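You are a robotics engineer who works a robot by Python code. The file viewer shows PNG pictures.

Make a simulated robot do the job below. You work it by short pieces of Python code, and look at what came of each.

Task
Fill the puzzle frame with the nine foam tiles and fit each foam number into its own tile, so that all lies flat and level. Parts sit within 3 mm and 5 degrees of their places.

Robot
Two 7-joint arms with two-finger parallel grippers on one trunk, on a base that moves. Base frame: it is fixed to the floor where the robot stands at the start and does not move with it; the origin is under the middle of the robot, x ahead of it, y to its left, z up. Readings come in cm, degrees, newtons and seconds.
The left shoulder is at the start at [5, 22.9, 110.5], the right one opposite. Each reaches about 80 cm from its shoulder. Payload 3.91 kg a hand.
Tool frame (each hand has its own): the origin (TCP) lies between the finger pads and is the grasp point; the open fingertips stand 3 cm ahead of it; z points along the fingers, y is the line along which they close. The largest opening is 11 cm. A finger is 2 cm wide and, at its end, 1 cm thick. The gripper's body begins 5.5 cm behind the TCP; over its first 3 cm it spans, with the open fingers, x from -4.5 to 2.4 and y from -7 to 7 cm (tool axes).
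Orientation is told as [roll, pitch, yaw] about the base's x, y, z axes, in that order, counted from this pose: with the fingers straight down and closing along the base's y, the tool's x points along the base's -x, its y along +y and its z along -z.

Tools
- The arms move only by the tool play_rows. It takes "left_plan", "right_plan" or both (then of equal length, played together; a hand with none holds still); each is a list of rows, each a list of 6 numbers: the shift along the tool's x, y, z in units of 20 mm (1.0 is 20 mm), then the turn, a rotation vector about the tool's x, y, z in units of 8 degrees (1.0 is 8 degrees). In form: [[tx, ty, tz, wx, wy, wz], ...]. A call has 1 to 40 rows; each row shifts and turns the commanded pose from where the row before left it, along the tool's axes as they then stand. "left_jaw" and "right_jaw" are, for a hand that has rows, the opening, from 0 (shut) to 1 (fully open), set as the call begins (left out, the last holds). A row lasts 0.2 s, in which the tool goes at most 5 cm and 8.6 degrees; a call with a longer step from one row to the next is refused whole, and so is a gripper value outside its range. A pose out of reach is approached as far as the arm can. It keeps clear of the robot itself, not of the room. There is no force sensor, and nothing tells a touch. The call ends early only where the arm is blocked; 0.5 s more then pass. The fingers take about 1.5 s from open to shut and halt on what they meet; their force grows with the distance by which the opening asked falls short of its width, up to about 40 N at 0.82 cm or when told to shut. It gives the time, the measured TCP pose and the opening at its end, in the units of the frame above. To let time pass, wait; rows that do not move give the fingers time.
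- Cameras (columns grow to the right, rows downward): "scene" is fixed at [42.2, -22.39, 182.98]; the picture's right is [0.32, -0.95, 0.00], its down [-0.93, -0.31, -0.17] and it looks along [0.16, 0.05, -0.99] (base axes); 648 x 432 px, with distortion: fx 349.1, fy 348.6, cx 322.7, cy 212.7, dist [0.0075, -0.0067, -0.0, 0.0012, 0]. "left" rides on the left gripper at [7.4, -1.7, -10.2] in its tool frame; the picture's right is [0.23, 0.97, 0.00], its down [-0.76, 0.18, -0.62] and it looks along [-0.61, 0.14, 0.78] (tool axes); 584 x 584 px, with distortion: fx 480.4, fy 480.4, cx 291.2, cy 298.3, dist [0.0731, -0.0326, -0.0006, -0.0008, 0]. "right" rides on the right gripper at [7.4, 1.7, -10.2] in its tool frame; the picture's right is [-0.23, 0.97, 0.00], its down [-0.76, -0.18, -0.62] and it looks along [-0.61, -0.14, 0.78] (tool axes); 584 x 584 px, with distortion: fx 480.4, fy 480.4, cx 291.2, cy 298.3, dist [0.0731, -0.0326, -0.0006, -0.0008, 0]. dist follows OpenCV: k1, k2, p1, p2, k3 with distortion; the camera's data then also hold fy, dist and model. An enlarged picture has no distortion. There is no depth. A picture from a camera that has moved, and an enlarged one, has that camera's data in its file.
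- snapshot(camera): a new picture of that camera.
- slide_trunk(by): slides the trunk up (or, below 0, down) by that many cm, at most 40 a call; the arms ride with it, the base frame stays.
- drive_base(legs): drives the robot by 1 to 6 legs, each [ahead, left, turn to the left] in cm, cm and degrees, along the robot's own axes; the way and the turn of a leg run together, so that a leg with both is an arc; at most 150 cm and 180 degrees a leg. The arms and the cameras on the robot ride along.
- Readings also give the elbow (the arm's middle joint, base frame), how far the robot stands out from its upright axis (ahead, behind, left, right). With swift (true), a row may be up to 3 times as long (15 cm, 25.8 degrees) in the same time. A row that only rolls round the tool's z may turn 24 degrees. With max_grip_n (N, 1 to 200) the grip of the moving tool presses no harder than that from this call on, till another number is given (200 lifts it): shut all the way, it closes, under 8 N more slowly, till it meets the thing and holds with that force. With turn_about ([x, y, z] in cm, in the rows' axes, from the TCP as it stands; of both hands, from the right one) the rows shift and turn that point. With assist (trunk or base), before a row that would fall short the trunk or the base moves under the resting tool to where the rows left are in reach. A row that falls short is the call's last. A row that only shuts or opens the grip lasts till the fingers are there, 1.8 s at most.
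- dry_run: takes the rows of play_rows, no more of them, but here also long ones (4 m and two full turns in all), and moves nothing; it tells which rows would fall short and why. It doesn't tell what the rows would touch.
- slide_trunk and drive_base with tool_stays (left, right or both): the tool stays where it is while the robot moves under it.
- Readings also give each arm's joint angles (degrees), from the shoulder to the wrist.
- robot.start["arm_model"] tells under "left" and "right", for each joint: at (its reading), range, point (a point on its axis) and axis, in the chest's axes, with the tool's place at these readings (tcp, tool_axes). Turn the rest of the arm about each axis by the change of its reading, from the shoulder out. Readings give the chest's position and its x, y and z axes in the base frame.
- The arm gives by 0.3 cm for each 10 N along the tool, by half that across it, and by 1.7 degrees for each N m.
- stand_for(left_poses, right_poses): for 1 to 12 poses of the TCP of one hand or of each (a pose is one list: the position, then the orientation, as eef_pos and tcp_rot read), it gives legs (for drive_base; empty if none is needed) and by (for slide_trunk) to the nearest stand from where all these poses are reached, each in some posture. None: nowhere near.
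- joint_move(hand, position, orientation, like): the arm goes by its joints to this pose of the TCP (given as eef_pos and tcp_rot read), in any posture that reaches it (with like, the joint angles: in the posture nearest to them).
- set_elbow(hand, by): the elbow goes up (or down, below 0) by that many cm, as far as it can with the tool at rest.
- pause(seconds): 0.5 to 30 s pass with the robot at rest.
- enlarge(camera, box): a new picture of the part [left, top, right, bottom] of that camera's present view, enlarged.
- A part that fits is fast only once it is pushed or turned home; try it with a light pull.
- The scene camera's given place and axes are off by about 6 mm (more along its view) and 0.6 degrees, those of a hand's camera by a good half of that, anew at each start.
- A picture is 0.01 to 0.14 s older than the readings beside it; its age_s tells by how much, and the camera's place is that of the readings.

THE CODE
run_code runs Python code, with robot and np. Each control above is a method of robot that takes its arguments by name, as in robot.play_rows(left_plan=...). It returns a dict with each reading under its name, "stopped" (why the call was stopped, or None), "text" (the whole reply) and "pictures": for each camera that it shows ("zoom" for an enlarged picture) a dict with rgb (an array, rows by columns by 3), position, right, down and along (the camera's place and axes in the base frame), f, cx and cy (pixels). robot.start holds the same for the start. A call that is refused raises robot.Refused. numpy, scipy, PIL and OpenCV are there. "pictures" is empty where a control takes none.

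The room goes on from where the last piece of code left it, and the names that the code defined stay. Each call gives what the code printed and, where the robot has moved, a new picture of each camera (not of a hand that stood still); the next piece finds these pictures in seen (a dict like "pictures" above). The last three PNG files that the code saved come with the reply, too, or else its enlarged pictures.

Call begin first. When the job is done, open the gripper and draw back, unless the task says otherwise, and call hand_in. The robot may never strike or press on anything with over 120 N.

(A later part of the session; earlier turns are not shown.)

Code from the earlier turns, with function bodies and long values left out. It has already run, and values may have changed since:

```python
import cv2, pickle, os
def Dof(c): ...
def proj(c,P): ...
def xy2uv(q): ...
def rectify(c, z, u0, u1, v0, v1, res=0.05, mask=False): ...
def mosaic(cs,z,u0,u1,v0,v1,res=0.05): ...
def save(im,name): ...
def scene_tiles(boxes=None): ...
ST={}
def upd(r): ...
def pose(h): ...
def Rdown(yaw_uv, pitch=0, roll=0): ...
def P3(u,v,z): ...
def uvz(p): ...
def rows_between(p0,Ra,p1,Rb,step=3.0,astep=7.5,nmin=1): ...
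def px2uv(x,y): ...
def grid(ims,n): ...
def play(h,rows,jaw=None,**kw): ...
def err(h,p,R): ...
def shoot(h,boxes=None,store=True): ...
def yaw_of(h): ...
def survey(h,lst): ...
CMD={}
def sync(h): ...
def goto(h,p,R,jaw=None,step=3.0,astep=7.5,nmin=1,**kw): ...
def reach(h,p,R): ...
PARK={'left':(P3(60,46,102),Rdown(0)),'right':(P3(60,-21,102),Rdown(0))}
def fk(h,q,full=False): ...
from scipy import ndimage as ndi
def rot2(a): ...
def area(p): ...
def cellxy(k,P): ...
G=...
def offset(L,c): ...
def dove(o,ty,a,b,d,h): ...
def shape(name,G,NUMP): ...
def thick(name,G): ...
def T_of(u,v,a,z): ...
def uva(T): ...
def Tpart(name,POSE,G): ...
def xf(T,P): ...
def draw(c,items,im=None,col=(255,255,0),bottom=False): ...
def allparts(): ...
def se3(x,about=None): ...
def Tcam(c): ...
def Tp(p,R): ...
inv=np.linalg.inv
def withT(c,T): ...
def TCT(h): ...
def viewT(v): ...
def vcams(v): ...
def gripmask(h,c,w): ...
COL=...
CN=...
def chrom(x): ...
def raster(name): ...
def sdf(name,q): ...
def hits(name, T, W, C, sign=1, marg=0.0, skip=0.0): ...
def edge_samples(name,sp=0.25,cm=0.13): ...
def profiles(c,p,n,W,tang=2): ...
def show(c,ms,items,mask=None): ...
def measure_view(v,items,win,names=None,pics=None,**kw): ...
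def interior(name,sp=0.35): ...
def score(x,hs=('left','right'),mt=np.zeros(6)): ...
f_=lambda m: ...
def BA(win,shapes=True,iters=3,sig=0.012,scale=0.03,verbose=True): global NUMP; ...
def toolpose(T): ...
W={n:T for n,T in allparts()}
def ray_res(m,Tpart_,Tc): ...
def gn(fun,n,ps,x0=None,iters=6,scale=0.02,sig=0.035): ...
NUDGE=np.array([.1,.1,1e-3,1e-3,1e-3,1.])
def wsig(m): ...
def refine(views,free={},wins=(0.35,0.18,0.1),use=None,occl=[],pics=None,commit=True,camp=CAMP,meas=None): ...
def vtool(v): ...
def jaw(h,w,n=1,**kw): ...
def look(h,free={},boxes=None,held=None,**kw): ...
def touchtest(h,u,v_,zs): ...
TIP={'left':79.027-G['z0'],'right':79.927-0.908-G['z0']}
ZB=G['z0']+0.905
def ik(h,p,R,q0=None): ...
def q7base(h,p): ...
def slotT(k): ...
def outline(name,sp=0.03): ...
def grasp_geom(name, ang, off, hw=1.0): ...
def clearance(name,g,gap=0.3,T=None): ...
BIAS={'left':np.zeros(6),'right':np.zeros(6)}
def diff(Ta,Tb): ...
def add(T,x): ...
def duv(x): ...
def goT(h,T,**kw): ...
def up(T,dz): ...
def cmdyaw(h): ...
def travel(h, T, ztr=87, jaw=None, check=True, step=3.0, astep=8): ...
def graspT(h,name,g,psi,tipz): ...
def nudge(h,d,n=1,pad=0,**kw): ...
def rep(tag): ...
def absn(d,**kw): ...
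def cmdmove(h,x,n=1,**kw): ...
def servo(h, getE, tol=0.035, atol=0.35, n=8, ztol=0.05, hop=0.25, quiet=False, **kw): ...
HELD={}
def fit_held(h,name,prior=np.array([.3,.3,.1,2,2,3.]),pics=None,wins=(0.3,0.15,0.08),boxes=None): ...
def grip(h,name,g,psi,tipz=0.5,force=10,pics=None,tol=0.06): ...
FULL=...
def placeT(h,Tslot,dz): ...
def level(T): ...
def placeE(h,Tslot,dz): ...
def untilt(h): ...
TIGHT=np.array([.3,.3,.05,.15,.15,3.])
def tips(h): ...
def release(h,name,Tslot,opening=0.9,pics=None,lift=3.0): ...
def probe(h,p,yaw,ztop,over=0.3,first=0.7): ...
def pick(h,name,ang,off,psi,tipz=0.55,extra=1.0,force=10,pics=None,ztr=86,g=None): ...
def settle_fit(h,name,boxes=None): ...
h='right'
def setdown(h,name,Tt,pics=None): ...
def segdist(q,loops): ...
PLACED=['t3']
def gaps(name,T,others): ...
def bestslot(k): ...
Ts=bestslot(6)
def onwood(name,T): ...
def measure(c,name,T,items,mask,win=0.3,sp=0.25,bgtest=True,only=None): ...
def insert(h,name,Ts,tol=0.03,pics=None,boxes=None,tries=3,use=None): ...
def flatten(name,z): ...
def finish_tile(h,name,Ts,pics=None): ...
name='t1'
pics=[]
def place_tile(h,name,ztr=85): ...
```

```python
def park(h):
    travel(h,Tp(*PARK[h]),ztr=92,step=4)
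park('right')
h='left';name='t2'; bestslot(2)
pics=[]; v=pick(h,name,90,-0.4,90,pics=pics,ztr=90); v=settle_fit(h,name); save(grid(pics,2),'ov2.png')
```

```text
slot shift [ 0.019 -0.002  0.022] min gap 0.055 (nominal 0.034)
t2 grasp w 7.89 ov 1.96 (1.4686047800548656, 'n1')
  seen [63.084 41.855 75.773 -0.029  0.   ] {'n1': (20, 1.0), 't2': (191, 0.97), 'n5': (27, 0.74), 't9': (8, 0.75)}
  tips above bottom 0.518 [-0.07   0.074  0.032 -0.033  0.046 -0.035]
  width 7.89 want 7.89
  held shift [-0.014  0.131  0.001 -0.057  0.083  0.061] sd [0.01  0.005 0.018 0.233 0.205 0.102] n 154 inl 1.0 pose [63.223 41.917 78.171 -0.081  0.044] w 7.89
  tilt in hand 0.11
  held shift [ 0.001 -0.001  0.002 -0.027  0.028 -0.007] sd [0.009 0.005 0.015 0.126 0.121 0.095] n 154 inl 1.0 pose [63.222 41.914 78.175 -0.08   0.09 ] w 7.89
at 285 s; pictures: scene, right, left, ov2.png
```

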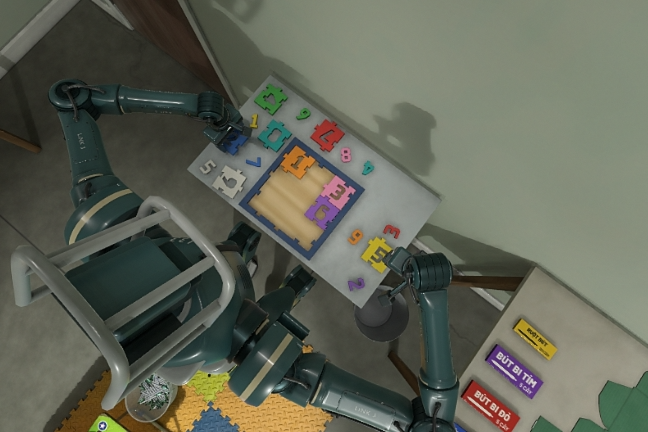

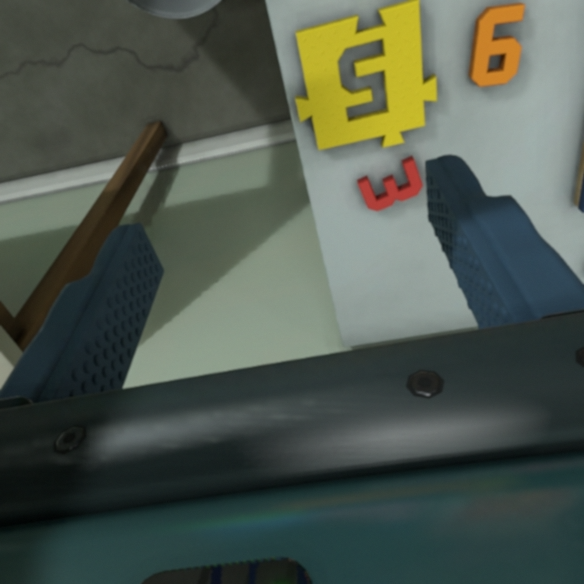

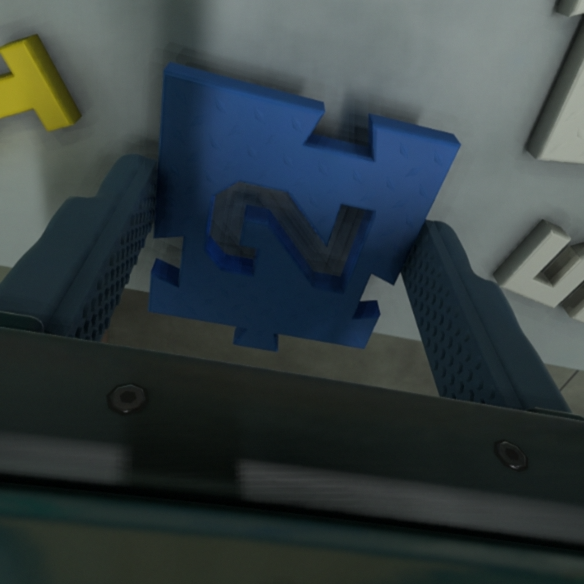

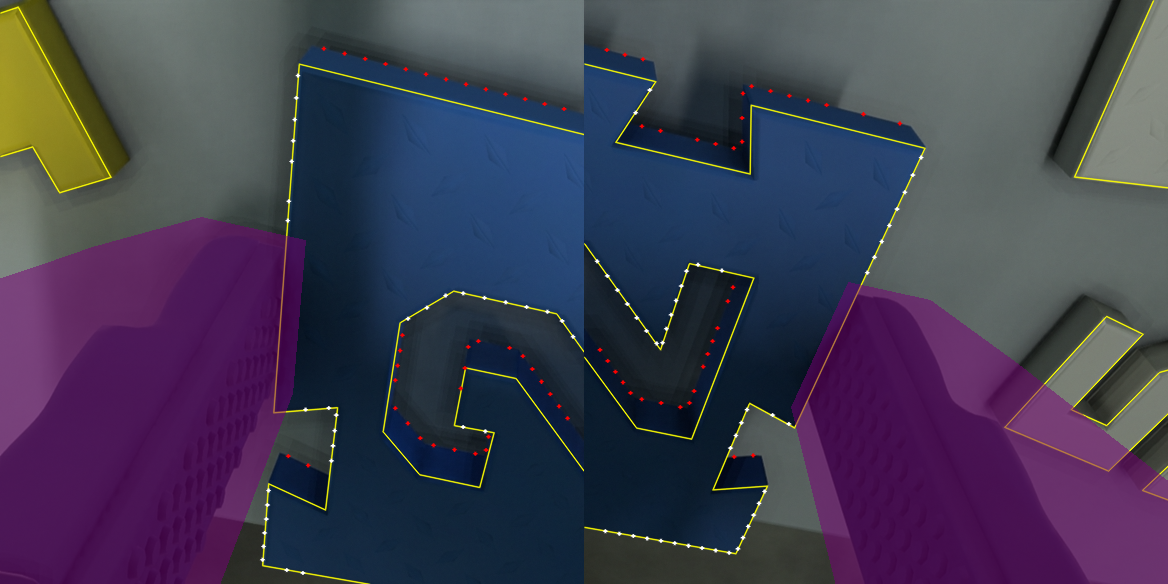

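```python
Ts=bestslot(2)
travel(h,level(placeT(h,Ts,1.7)),ztr=85,step=2.5,astep=7); print(ST[h+'_joint angles'])
pics=[]; v=look(h,held=HELD[h],boxes=FULL[h],pics=pics); print(duv(placeE(h,Ts,1.7)(v)),v['sd'],v['o']['st']); save(grid(pics,3),'ov.png')
```

```text
slot shift [ 0.019 -0.002  0.022] min gap 0.055 (nominal 0.034)
[80.7, 12.0, -94.8, 83.0, -98.3, 82.3, -18.2]
[-0.05  -0.151  0.09  -0.175  0.018 -0.001] [0.01  0.009 0.014 0.068 0.075 0.053] {'n8': (2, 1.0), 't3': (27, 1.0), 'f': (18, 1.0), 't6': (24, 1.0), 't1': (22, 0.86)}
at 290 s; pictures: scene, left, ov.png
```

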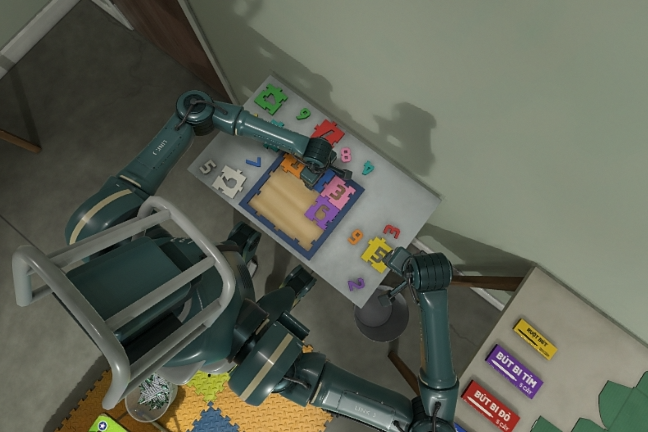

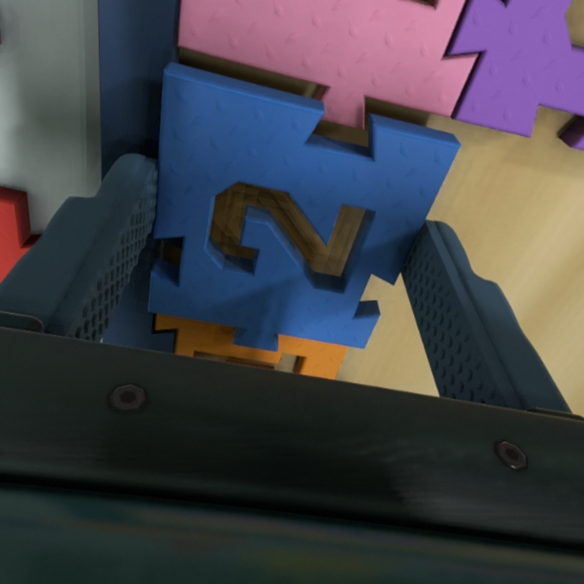

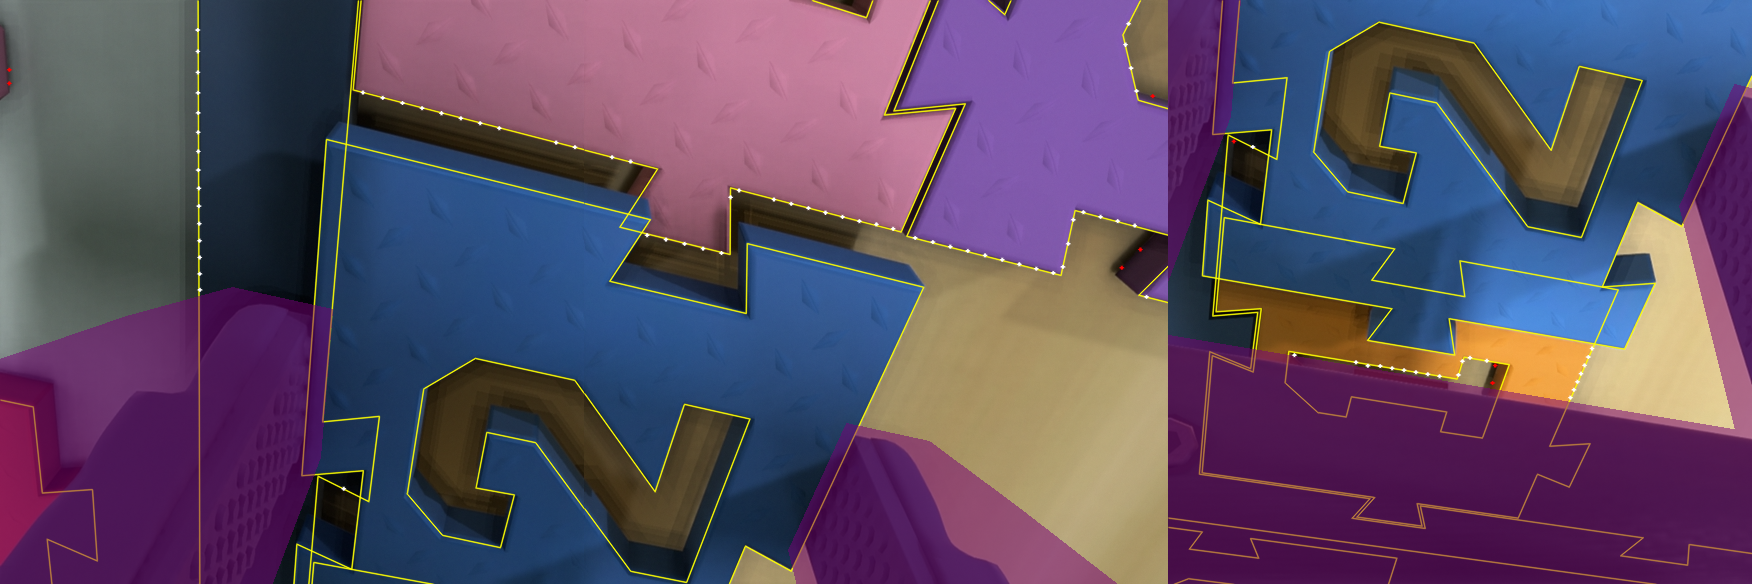

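```python
p1=[]; insert(h,name,Ts,pics=p1); p2=[]
try: finish_tile(h,name,Ts,p2)
finally: save(cv2.resize(grid(p1+p2,3),None,fx=.75,fy=.75,interpolation=cv2.INTER_AREA),'ov.png')
```

```text
aligned [-0.013 -0.015 -0.024 -0.103 -0.079 -0.035] sd [0.01  0.01  0.017] {'t3': (30, 1.0), 'f': (16, 1.0), 't6': (23, 1.0), 't1': (11, 0.91)}
  dz 0.80 [ 0.014 -0.037  0.032 -0.076  0.025 -0.045]
  dz 0.56 [ 0.015 -0.036  0.047 -0.09   0.006 -0.037]
  lies [-0.018  0.015  0.015  0.091 -0.411  0.143] sd [0.024 0.014 0.048 0.43  0.452 0.175] {'n8': (12, 1.0), 't2': (153, 1.0), 'f': (15, 1.0), 't6': (31, 1.0), 't1': (49, 0.67)}
   t3 [ 0.023 -0.002 -0.137] [0.04 0.04 0.4 ] None
   t6 [0.013 0.04  0.091] [0.015 0.019 0.149] (78, 0.99)
   t1 [ 0.016  0.02  -0.021] [0.015 0.013 0.133] (134, 0.81)
   t2 [-0.018  0.004  0.225] [0.012 0.011 0.098] (265, 0.98)
at 296 s; pictures: scene, left, ov.png
```

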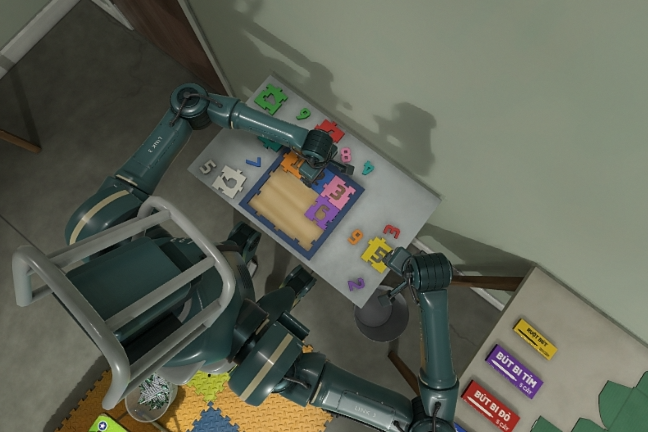

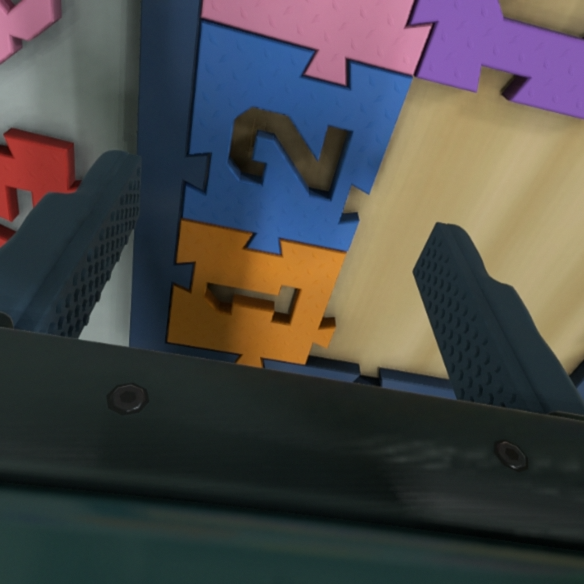

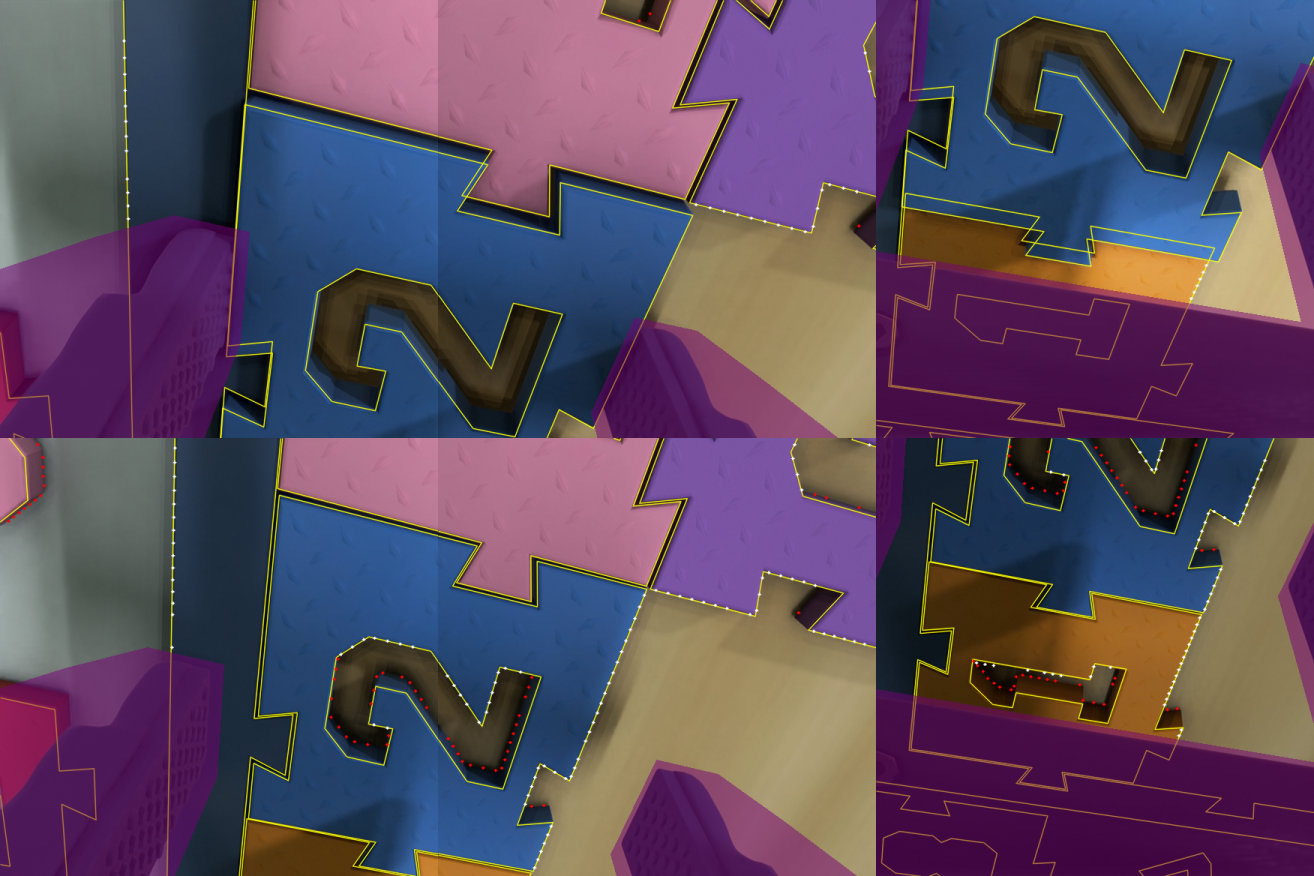

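```python
name='t4'
pics=[]; v=pick(h,name,90,-0.4,0,pics=pics); v=settle_fit(h,name); save(grid(pics,2),'ov2.png')
place_tile(h,name)
```

```text
t4 grasp w 7.89 ov 1.96 (4.656694106337671, 'n9')
  seen [ 81.727  41.727  75.773 -90.61    0.   ] {'t4': (173, 0.94)}
  tips above bottom 0.545 [ 0.084 -0.011  0.005  0.13  -0.044  0.104]
  width 7.9 want 7.89
no edges
  held shift [-0.005  0.057  0.007  0.047  0.044  0.028] sd [0.01  0.006 0.018 0.246 0.21  0.108] n 128 inl 1.0 pose [ 81.884  41.561  78.306 -90.708   0.164] w 7.9
  tilt in hand 0.12
no edges
  held shift [ 0.002  0.001  0.004 -0.024  0.028 -0.012] sd [0.009 0.005 0.016 0.126 0.124 0.093] n 132 inl 1.0 pose [ 81.882  41.56   78.31  -90.719   0.099] w 7.9
  slot shift [0.006 0.003 0.051] min gap 0.054 (nominal 0.056)
  q [80.2, 30.1, -94.9, 111.1, -101.3, 84.0, -8.4]
  aligned [-0.008  0.012 -0.062 -0.043 -0.167  0.055] sd [0.026 0.025 0.035] {'t2': (4, 1.0), 't1': (19, 1.0), 'f': (36, 0.94)}
  dz 0.80 [ 0.131  0.004  0.093 -0.039 -0.204  0.005]
  dz 0.55 [ 0.077  0.053 -0.075 -0.114 -0.201  0.02 ]
  lies [-0.015 -0.02  -0.036  0.449 -0.336 -0.117] sd [0.026 0.015 0.047 0.507 0.424 0.163] {'t4': (155, 1.0), 't2': (2, 1.0), 't1': (27, 0.89), 'f': (71, 0.75), 'n7': (38, 1.0), 't9': (4, 0.25)}
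   t1 [ 0.007 -0.004 -0.035] [0.011 0.014 0.281] (64, 0.91)
   t2 [-0.019  0.004  0.228] [0.04  0.031 0.363] (3, 1.0)
   t4 [-0.018 -0.059 -0.   ] [0.008 0.01  0.091] (279, 1.0)
at 318 s; pictures: scene, left, ov2.png, ov.png
```

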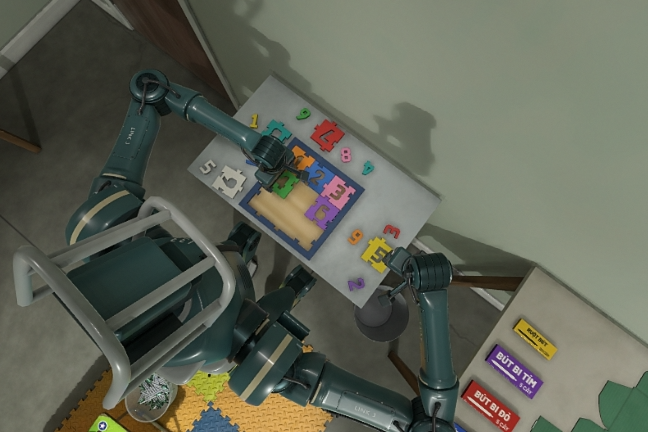

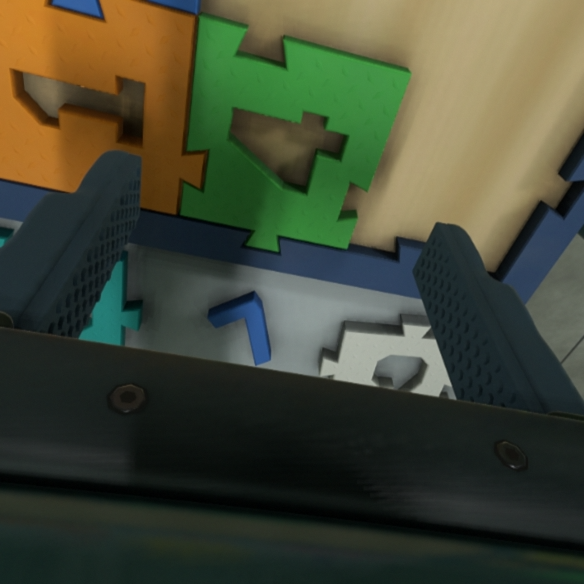

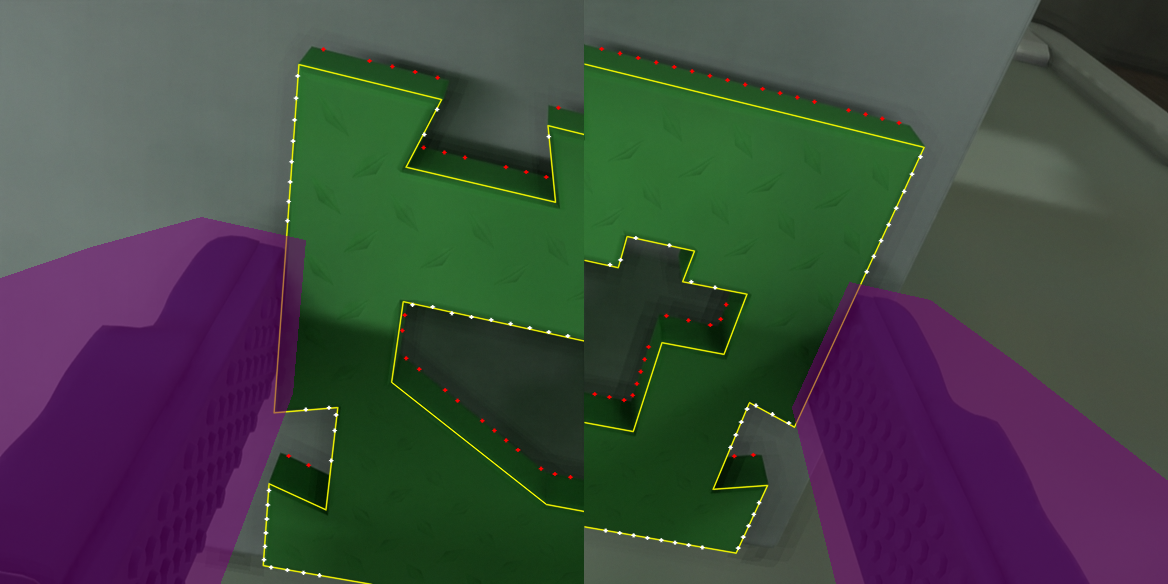

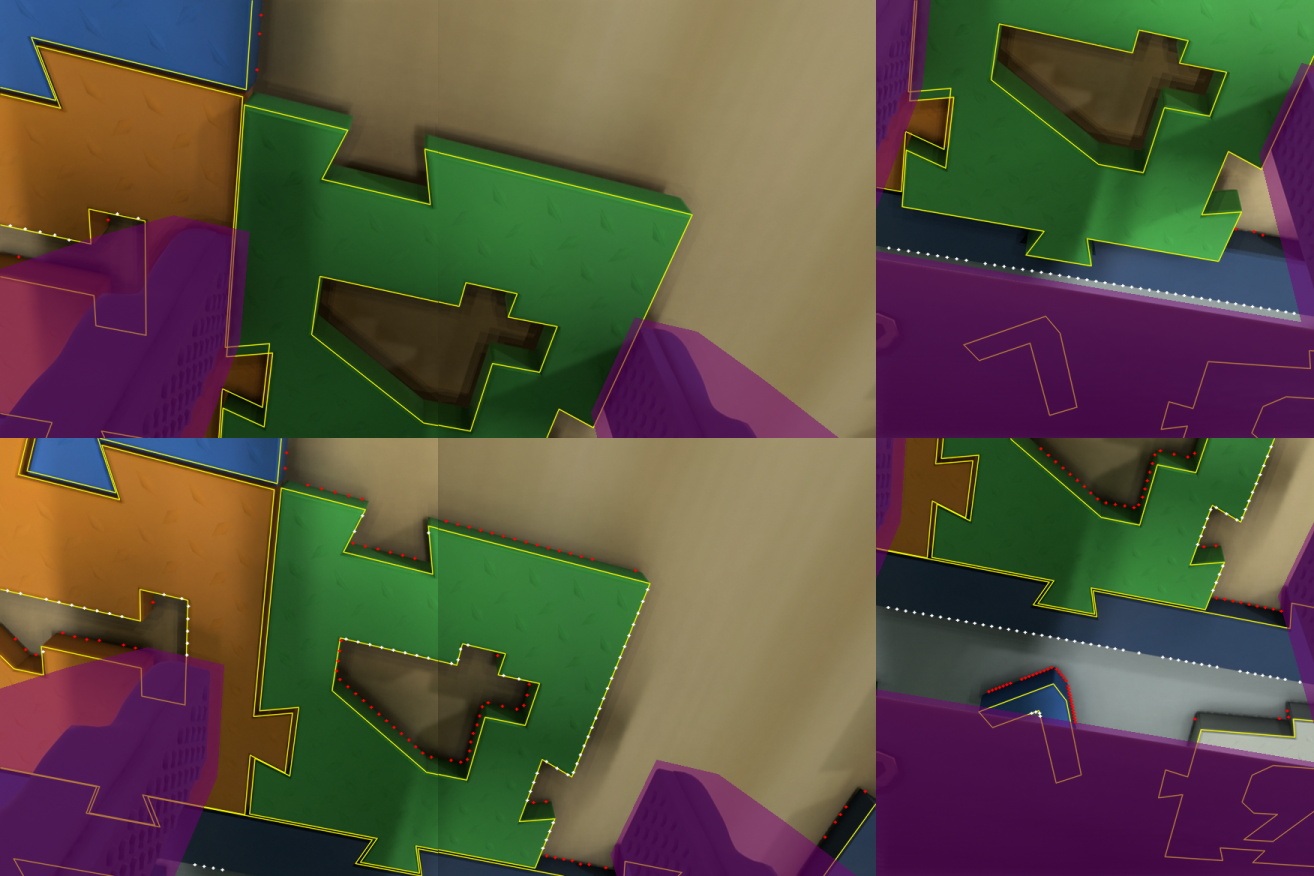

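```python
def measure(c,name,T,items,mask,win=0.3,sp=0.25,bgtest=True,only=None):
    V,I,J,F=edge_samples(name,sp if name[0]!='n' else 0.15); t=thick(name,G); C=np.array(c['position'])
    q=V[I]+(V[J]-V[I])*F[:,None]; e=V[J]-V[I]; e/=np.linalg.norm(e,axis=1)[:,None]; nr=np.c_[e[:,1],-e[:,0]]
    Cl=xf(inv(T),C[None])[0]; facing=np.sum((Cl[:2]-q)*nr,1)>0
    lev=np.where(facing,0,1); Wp_=xf(T,np.c_[q,lev*t]); dep=(Wp_-C)@c['along']
    ok=dep>4
    if only is not None: ok&=only(q,lev,I)
    if not ok.any(): return None
    p=proj(c,Wp_); H_,W_=mask.shape
    ok&=(p[:,0]>8)&(p[:,1]>8)&(p[:,0]<W_-9)&(p[:,1]<H_-9)
    if name=='f': ok&=~((I<4)&facing)
    if ok.sum()<2: return None
    ix=np.where(ok)[0]; q,e,nr,lev,Wp_,p,dep,I,J=[a[ix] for a in(q,e,nr,lev,Wp_,p,dep,I,J)]
    ok=mask[p[:,1].astype(int),p[:,0].astype(int)]==0; seam=np.zeros(len(q),bool)
    Wo=xf(T,np.c_[q+nr*0.12,lev*t]); Wi=xf(T,np.c_[q-nr*0.1,np.full(len(q),t)])
    for n2,T2 in items:
        if np.linalg.norm(T2[:3,3]-T[:3,3])>(24 if 'f' in(name,n2) else 14): continue
        dz=T2[2,3]+thick(n2,G)-T[2,3]-t
        if n2!=name and abs(dz)<0.25:
            near=sdf(n2,xf(inv(T2),Wo))<0.06
            ok&=~(hits(n2,T2,Wo,C,1,0.03)&(lev==0))&~(near&(lev==0)); seam|=near&(lev==1)
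            ok&=~(hits(n2,T2,Wo,C,-1,0.03)&~near)
            continue
        ok&=~hits(n2,T2,Wo,C,1,0.03)
        if n2!=name and dz>0.3: ok&=~hits(n2,T2,Wi,C,1,0.03)
        if n2==name or bgtest: ok&=~hits(n2,T2,Wo,C,-1,0.03)
    if win>0.2 or not SEAMS: ok&=~seam
    if ok.sum()<1: return None
    ix=np.where(ok)[0]; q,e,nr,lev,Wp_,p,dep,I,J,seam=[a[ix] for a in(q,e,nr,lev,Wp_,p,dep,I,J,seam)]
    pe=proj(c,xf(T,np.c_[q+e*0.05,lev*t]))-p; pe/=np.linalg.norm(pe,axis=1)[:,None]; n=np.c_[-pe[:,1],pe[:,0]]
    n*=np.sign(np.sum((proj(c,xf(T,np.c_[q+nr*0.05,lev*t]))-p)*n,1))[:,None]
    Wp=max(2,int(np.ceil(win*c['f']/np.median(dep)))); s,pr=profiles(c,p,n,Wp)
    wood=onwood(name,T); ch=chrom(pr)
    dv=chrom(COL[CN[name]])-chrom((150,135,105) if name=='f' else (150,125,75) if wood else (120,128,125)); dv/=np.linalg.norm(dv)
    f=ch@dv
    if CN[name]=='white' and not wood: f=2*f+0.12*np.log(pr.sum(-1)+10)*(lev[:,None]-0.3*(1-lev[:,None]))
    if wood and name!='f':
        ins=pr[:,2:8].mean(1); dist=np.linalg.norm(pr-ins[:,None],axis=2)/(np.linalg.norm(ins,axis=1)[:,None]+5)
        fs=-np.minimum(np.maximum.accumulate(dist,axis=1),0.75)*0.25
        f=np.where(seam[:,None],fs,np.where(lev[:,None]==1,f+0.4*fs,f))
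    elif seam.any():
        ins=pr[:,2:8].mean(1); dist=np.linalg.norm(pr-ins[:,None],axis=2)/(np.linalg.norm(ins,axis=1)[:,None]+5)
        f=np.where(seam[:,None],-np.minimum(np.maximum.accumulate(dist,axis=1),0.6)*0.25,f)
    g=ndi.gaussian_filter1d(-f,2.2,axis=1,order=1)*2
    gw=g*np.exp(-0.5*(s/(Wp*1.0))**2); gw[:,:8]=-1; gw[:,-8:]=-1
    k=gw.argmax(1); r=np.arange(len(k)); a,b,d=g[r,k-1],g[r,k],g[r,k+1]
    off=s[k]+0.5*np.clip(0.5*(a-d)/np.minimum(a-2*b+d,-1e-9),-1,1)
    A=pr[r,k-6];B=pr[r,k+6]; D=B-A; seg=pr[r[:,None],k[:,None]+np.arange(-5,6)]
    al=np.einsum('nkc,nc->nk',seg-A[:,None],D)/(np.sum(D*D,1)[:,None]+1e-6)
    off2=s[k]+2.75-0.5*np.clip(al,-.15,1.15).sum(1)
    off=np.where((np.abs(off2-off)<1.8)&~seam,off2,off)
    good=(b>0.008)&(b>=a)&(b>=d)
    pm=p+n*off[:,None]
    if not good.any(): return None
    dc=np.c_[(pm[:,0]-c['cx'])/c['f'],(pm[:,1]-c['cy'])/c['f'],np.ones(len(pm))]
    lying=T[2,3]<ZB+0.3 and wood
    w=np.where(lev==0,0.3 if lying else 0.8,1.)*np.clip(np.linalg.norm(D,axis=1)/20,0.2,1)*(2.5 if CN[name]=='white' and wood else 1)*np.where(seam,0.6 if name!='f' else 0.3,1)
    return dict(name=name,I=I[good],J=J[good],lev=lev[good],d=dc[good],px=pm[good],p0=p[good],g=b[good],off=(off*dep/c['f'])[good],dep=dep[good],w=w[good],seam=seam[good])
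SEAMS=True
def scene_view():
    cs=[robot.enlarge(camera='scene',box=[x,y,x+108,y+72])['pictures']['zoom'] for x,y in[(245,130),(236,178),(272,160),(262,196)]]
    return dict(h='scene',cs=cs,w=0,pose=(np.zeros(3),np.eye(3)))
def report(o=None):
    for n in sorted(PLACED):
        ref=slotT(int(n[1])) if n[0]=='t' else W['t'+n[1]]
        print('  ',n,duv(diff(W[n],ref)),*((o['sd'][n][[0,1,2,5]],o['st'].get(n)) if o and n in o['sd'] else ()))
vs=[]
for u,v_,yw in[(62,17,90),(62,9,90),(63,9,0),(63,17,0)]:
    travel(h,Tp(P3(u,v_,87),Rdown(yw)),ztr=87,jaw=1); vs.append(shoot(h,FULL[h],False))
pics=[]; o=refine(vs,{n:NUDGE for n in PLACED},wins=(0.3,0.15,0.1),pics=pics); report(o); print(o['st'])
save(cv2.resize(grid(pics[:6],3),None,fx=.9,fy=.9,interpolation=cv2.INTER_AREA),'ov.png')
park('left')
sv=scene_view(); Wb=dict(W); o=refine([sv],{n:NUDGE for n in PLACED+['f']},wins=(0.18,0.12)); print('scene',duv(diff(W['f'],Wb['f']))); report(o); W.update(Wb)
```

```text
t1 [ 0.029 -0.001  0.    -0.    -0.     0.068] [0.008 0.012 0.001 0.12 ] (174, 0.87)
   t2 [-0.011  0.008  0.     0.     0.     0.186] [0.009 0.011 0.001 0.083] (582, 0.99)
   t3 [ 0.012  0.014 -0.     0.    -0.    -0.075] [0.01  0.015 0.001 0.135] (209, 0.95)
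   t4 [-0.026 -0.057 -0.     0.    -0.     0.043] [0.007 0.009 0.001 0.068] (656, 0.95)
   t6 [ 0.001  0.056 -0.     0.    -0.     0.084] [0.008 0.013 0.001 0.09 ] (305, 0.98)
{'t4': (656, 0.95), 't2': (582, 0.99), 't1': (174, 0.87), 'f': (207, 0.77), 'n7': (49, 1.0), 't9': (12, 0.42), 't6': (305, 0.98), 't3': (209, 0.95), 't8': (6, 1.0)}
scene [ 0.02  -0.     0.     0.    -0.    -0.011]
   t1 [-0.021 -0.016  0.    -0.     0.     0.111] [0.006 0.007 0.001 0.117] (120, 0.9)
   t2 [-0.042  0.009  0.    -0.     0.     0.219] [0.004 0.004 0.001 0.086] (342, 0.81)
   t3 [-0.021  0.009  0.     0.    -0.    -0.146] [0.004 0.004 0.001 0.09 ] (340, 0.79)
   t4 [-0.058 -0.065 -0.     0.     0.     0.082] [0.004 0.004 0.001 0.081] (365, 0.87)
   t6 [-0.037  0.038  0.    -0.     0.    -0.021] [0.003 0.004 0.001 0.072] (423, 0.62)
at 327 s; pictures: scene, left, ov.png
```

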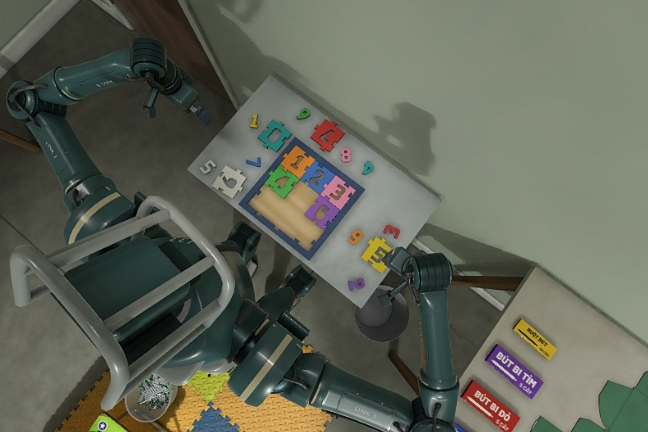

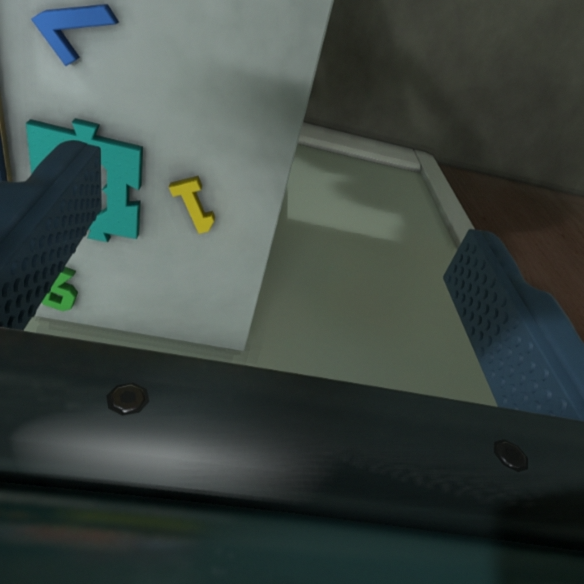

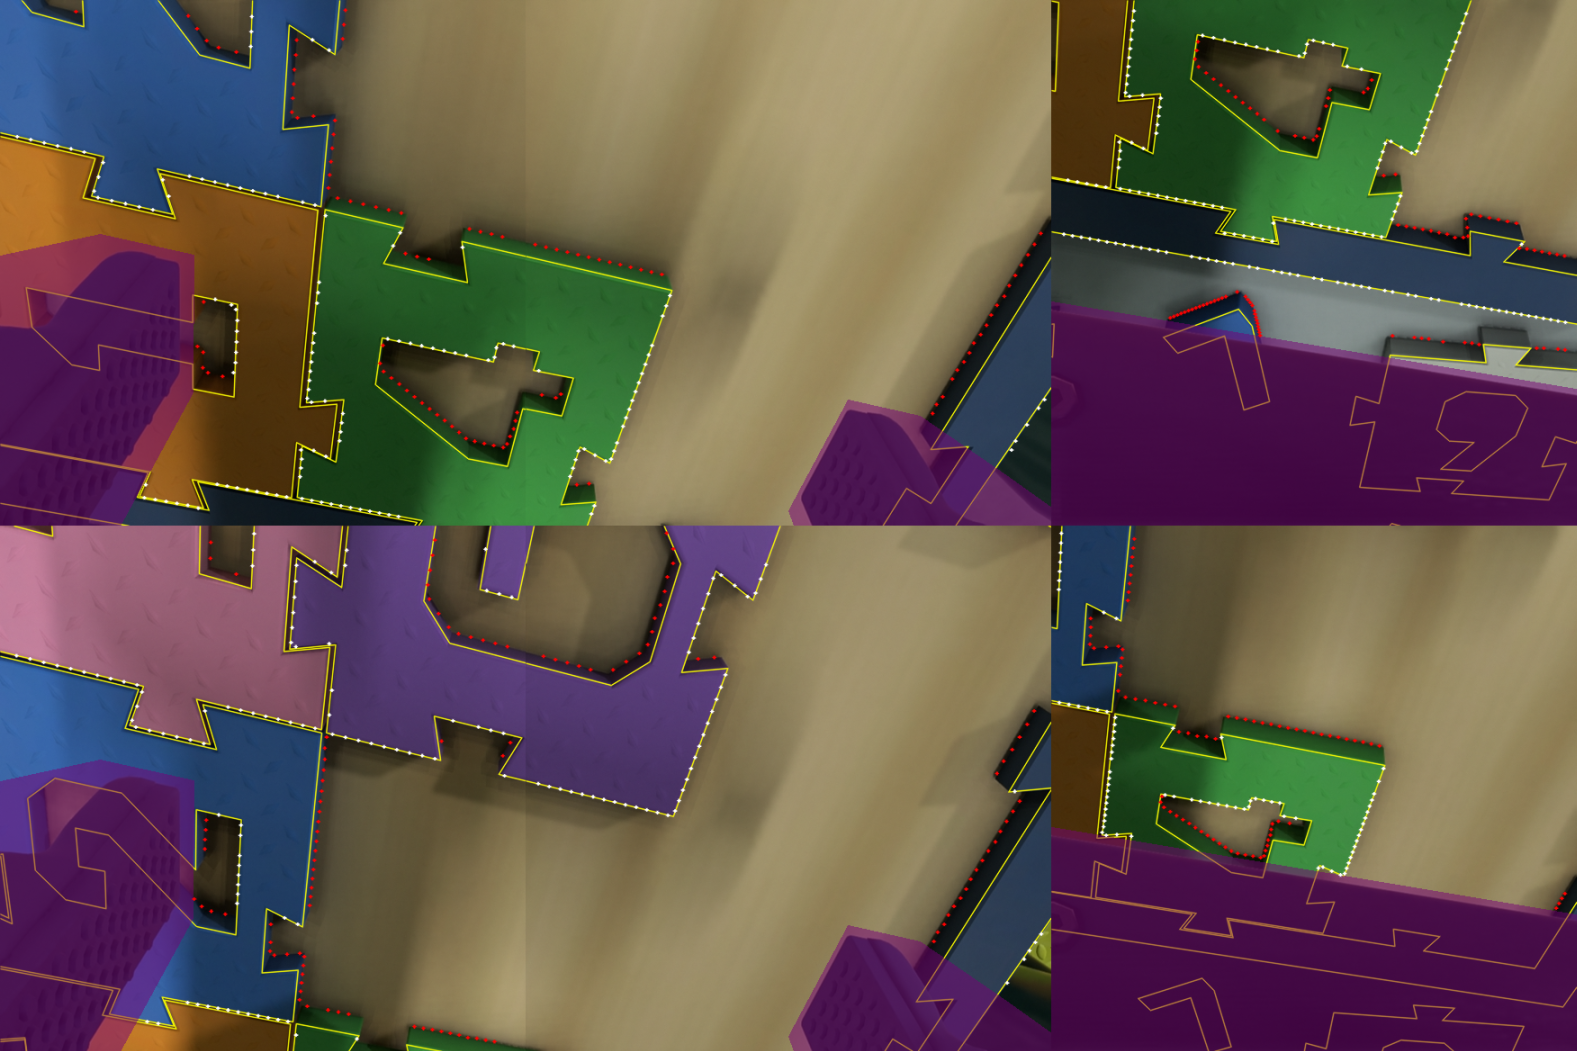

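```python
def shove(h,name,dirv,q,goal,yaw,tries=4):
    # push the tile's side face at local point q along the frame direction dirv, till its offset along dirv is about goal
    k=int(name[1]); T0=slotT(k); d=T0[:3,:3]@np.r_[dirv,0]; face=xf(T0,np.r_[q,0][None])[0]
    def Tat(s): p=face+d*(s-1.0); p[2]=ZB+0.35+TIP[h]; return Tp(p,Rdown(yaw))
    travel(h,up(Tat(-0.7),1.6),jaw=0,ztr=83); extra=-0.02
    v=look(h,boxes=FULL[h]); BIAS[h]=diff(Tp(*CMD[h]),v['T']); BIAS[h][3:]*=0.5
    goT(h,Tat(-0.6),step=0.7); v=look(h,boxes=FULL[h]); BIAS[h][:3]=diff(Tp(*CMD[h]),v['T'])[:3]
    for i in range(tries):
        goT(h,Tat(goal+extra),step=0.2); v=look(h,{name:NUDGE},boxes=FULL[h],commit=False); s=(v['T'][:3,3]-Tat(0)[:3,3])@d
        goT(h,Tat(-0.6),step=0.4)
        v=look(h,{name:NUDGE},boxes=FULL[h]); now=(W[name][:3,3]-T0[:3,3])@d
        print(name,'finger %.3f tile %.3f'%(s,now),duv(diff(W[name],T0))[[0,1,5]],v['o']['sd'][name][[0,1,5]],v['o']['st'])
        if now>goal-0.025: break
        extra+=min(0.1,max(0.04,goal-now))
    cmdmove(h,np.array([0,0,2.,0,0,0]))
h='right'
shove(h,'t6',(1,0),(-G['h'],-1.0),0.01,-90)
shove(h,'t4',(-1,0),(G['h'],-0.2),0.01,-90)
```

```text
t6 finger -0.049 tile 0.020 [-0.031 -0.02   0.268] [0.04  0.033 0.562] {'t4': (5, 1.0), 't2': (76, 1.0), 't6': (21, 1.0), 't3': (4, 1.0)}
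t4 finger -0.058 tile -0.047 [-0.034 -0.047  0.032] [0.014 0.018 0.152] {'t4': (110, 1.0), 't2': (72, 1.0), 't1': (20, 1.0)}
t4 finger -0.050 tile -0.053 [-0.035 -0.053  0.079] [0.014 0.018 0.152] {'t4': (109, 1.0), 't2': (77, 1.0), 't1': (20, 1.0)}
t4 finger 0.138 tile 0.050 [-0.03   0.05  -0.005] [0.014 0.019 0.157] {'t4': (97, 1.0), 't2': (79, 1.0), 't1': (21, 1.0)}
at 345 s; pictures: scene, right, 1047_zoom.png, 1048_zoom.png, 1049_zoom.png
```

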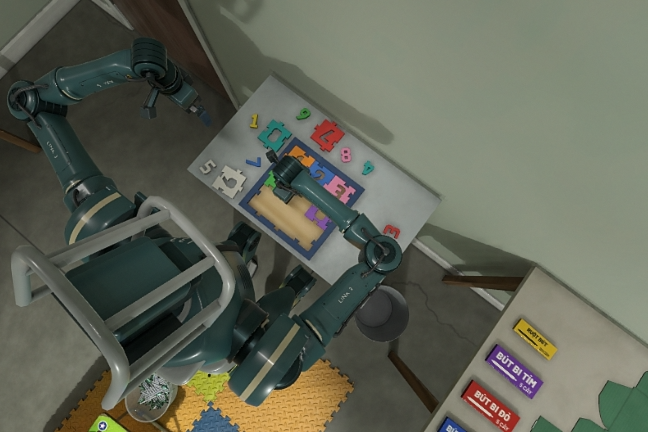

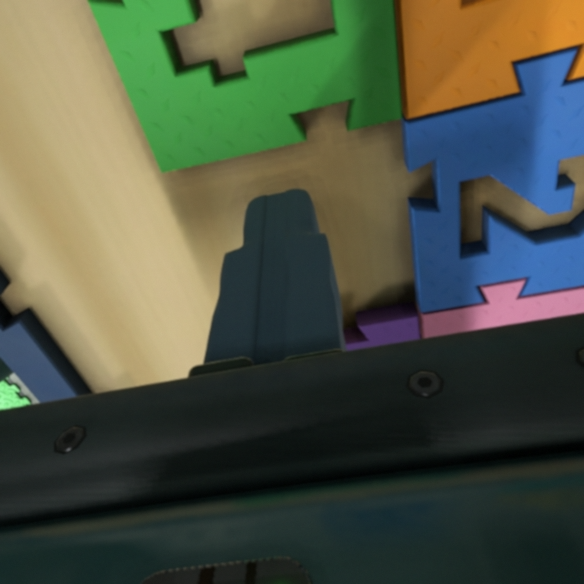

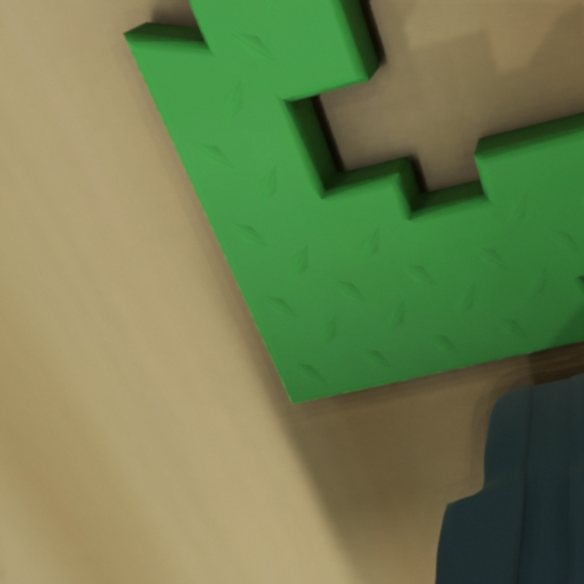

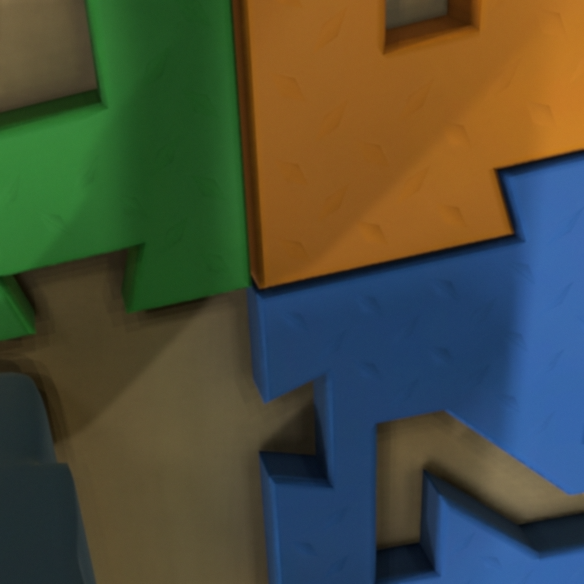

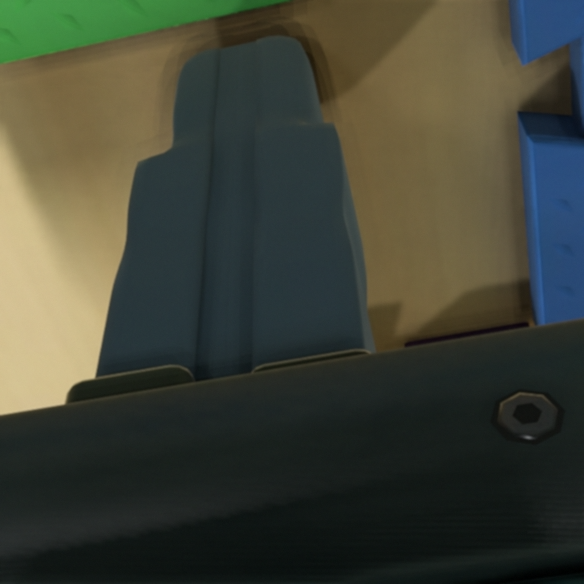

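```python
def remeasure(h,spots,z=87,names=None,prior=NUDGE,pics=None):
    vs=[]
    for u,v_,yw in spots:
        travel(h,Tp(P3(u,v_,z),Rdown(yw)),ztr=z,jaw=1); vs.append(shoot(h,FULL[h],False))
    o=refine(vs,{n:prior for n in (names or PLACED)},wins=(0.3,0.15,0.1),pics=pics); report(o); return o
o=remeasure(h,[(63,17,-90),(63,9,-90),(60,9,-30)])
bestslot(5)
name='t5'; pics=[]; v=pick(h,name,90,-1.0,-90,pics=pics); v=settle_fit(h,name); save(grid(pics,2),'ov2.png')
```

```text
t1 [ 0.009  0.039  0.    -0.    -0.     0.112] [0.016 0.024 0.001 0.216] (47, 0.98)
   t2 [-0.01   0.049 -0.     0.     0.     0.229] [0.011 0.015 0.001 0.108] (312, 0.99)
   t3 [ 0.026  0.04  -0.     0.    -0.    -0.076] [0.012 0.015 0.001 0.184] (156, 0.99)
   t4 [-0.031  0.081 -0.     0.    -0.    -0.051] [0.014 0.018 0.001 0.142] (126, 1.0)
   t6 [-0.003 -0.01   0.    -0.    -0.     0.474] [0.007 0.013 0.001 0.077] (609, 0.96)
  slot shift [-0.012 -0.021  0.091] min gap 0.055 (nominal 0.025)
t5 grasp w 7.89 ov 1.94 (1.5085091978506462, 'n3')
  seen [ 62.796 -16.398  75.773  -0.15    0.   ] {'n2': (24, 0.92), 't5': (149, 0.88), 'n3': (42, 1.0)}
  tips above bottom 0.542 [ 0.001  0.048  0.008 -0.044  0.117 -0.256]
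  width 7.92 want 7.89
  held shift [-0.035  0.044  0.003 -0.098 -0.249  0.188] sd [0.011 0.006 0.018 0.313 0.198 0.142] n 134 inl 0.96 pose [ 62.813 -16.376  78.319  -0.389   0.237] w 7.92
  tilt in hand 0.36
  held shift [-0.003  0.     0.01  -0.035 -0.094  0.052] sd [0.011 0.005 0.018 0.136 0.123 0.112] n 130 inl 0.95 pose [ 62.814 -16.375  78.326  -0.334   0.079] w 7.92
at 359 s; pictures: scene, right, ov2.png
```

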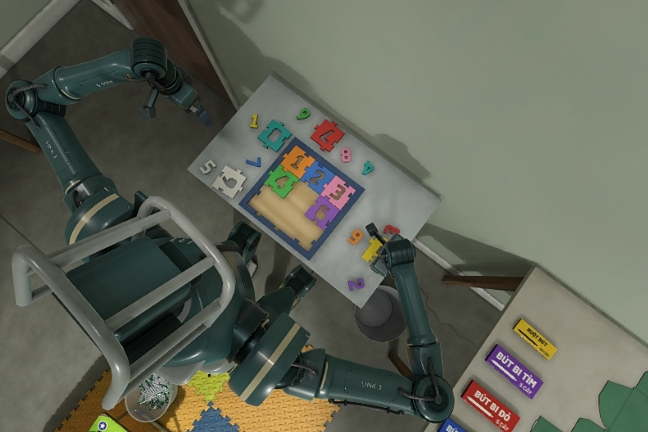

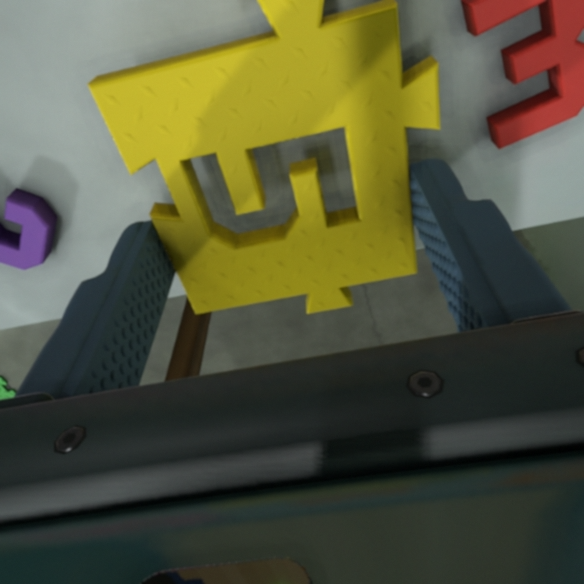

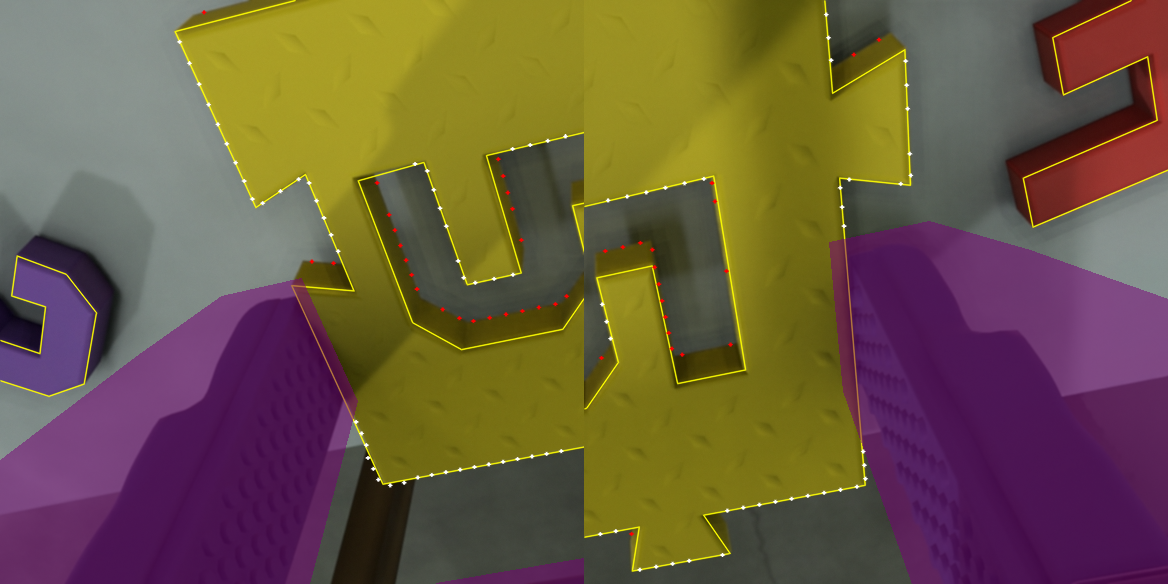

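```python
v=fit_held(h,name,TIGHT,boxes=FULL[h])
place_tile(h,name)
```

```text
held shift [-0.001 -0.001  0.    -0.032 -0.066  0.002] sd [0.007 0.004 0.014 0.129 0.119 0.09 ] n 194 inl 0.97 pose [ 62.811 -16.37   78.331  -0.326   0.098] w 7.92
  slot shift [-0.012 -0.021  0.091] min gap 0.055 (nominal 0.025)
  q [76.4, 18.4, -91.9, 103.8, -104.1, 87.1, -3.7]
  aligned [-0.006 -0.017 -0.038  0.059  0.036  0.258] sd [0.01  0.009 0.014] {'t4': (26, 1.0), 't2': (44, 1.0), 't6': (48, 0.94), 't3': (1, 1.0)}
  dz 0.80 [ 0.031 -0.027 -0.013  0.171  0.011  0.221]
  dz 0.55 [ 0.017 -0.023 -0.007  0.149  0.049  0.31 ]
  lies [-0.043 -0.001  0.009 -0.437 -0.152  0.034] sd [0.016 0.008 0.027 0.324 0.288 0.136] {'t4': (7, 0.71), 't6': (123, 0.95), 't5': (185, 0.89), 'f': (7, 1.0), 't2': (68, 1.0), 't3': (5, 0.8)}
   t3 [ 0.045  0.038 -0.109] [0.025 0.021 0.329] (20, 1.0)
   t6 [ 0.005 -0.006  0.473] [0.018 0.014 0.106] (305, 0.95)
   t1 [0.009 0.039 0.112] [0.04 0.04 0.4 ] None
   t2 [-0.01   0.035  0.269] [0.02  0.016 0.155] (144, 1.0)
   t4 [-0.027  0.089 -0.08 ] [0.031 0.024 0.327] (8, 1.0)
   t5 [-0.059 -0.008  0.047] [0.018 0.014 0.086] (336, 0.9)
at 369 s; pictures: scene, right, ov.png
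```

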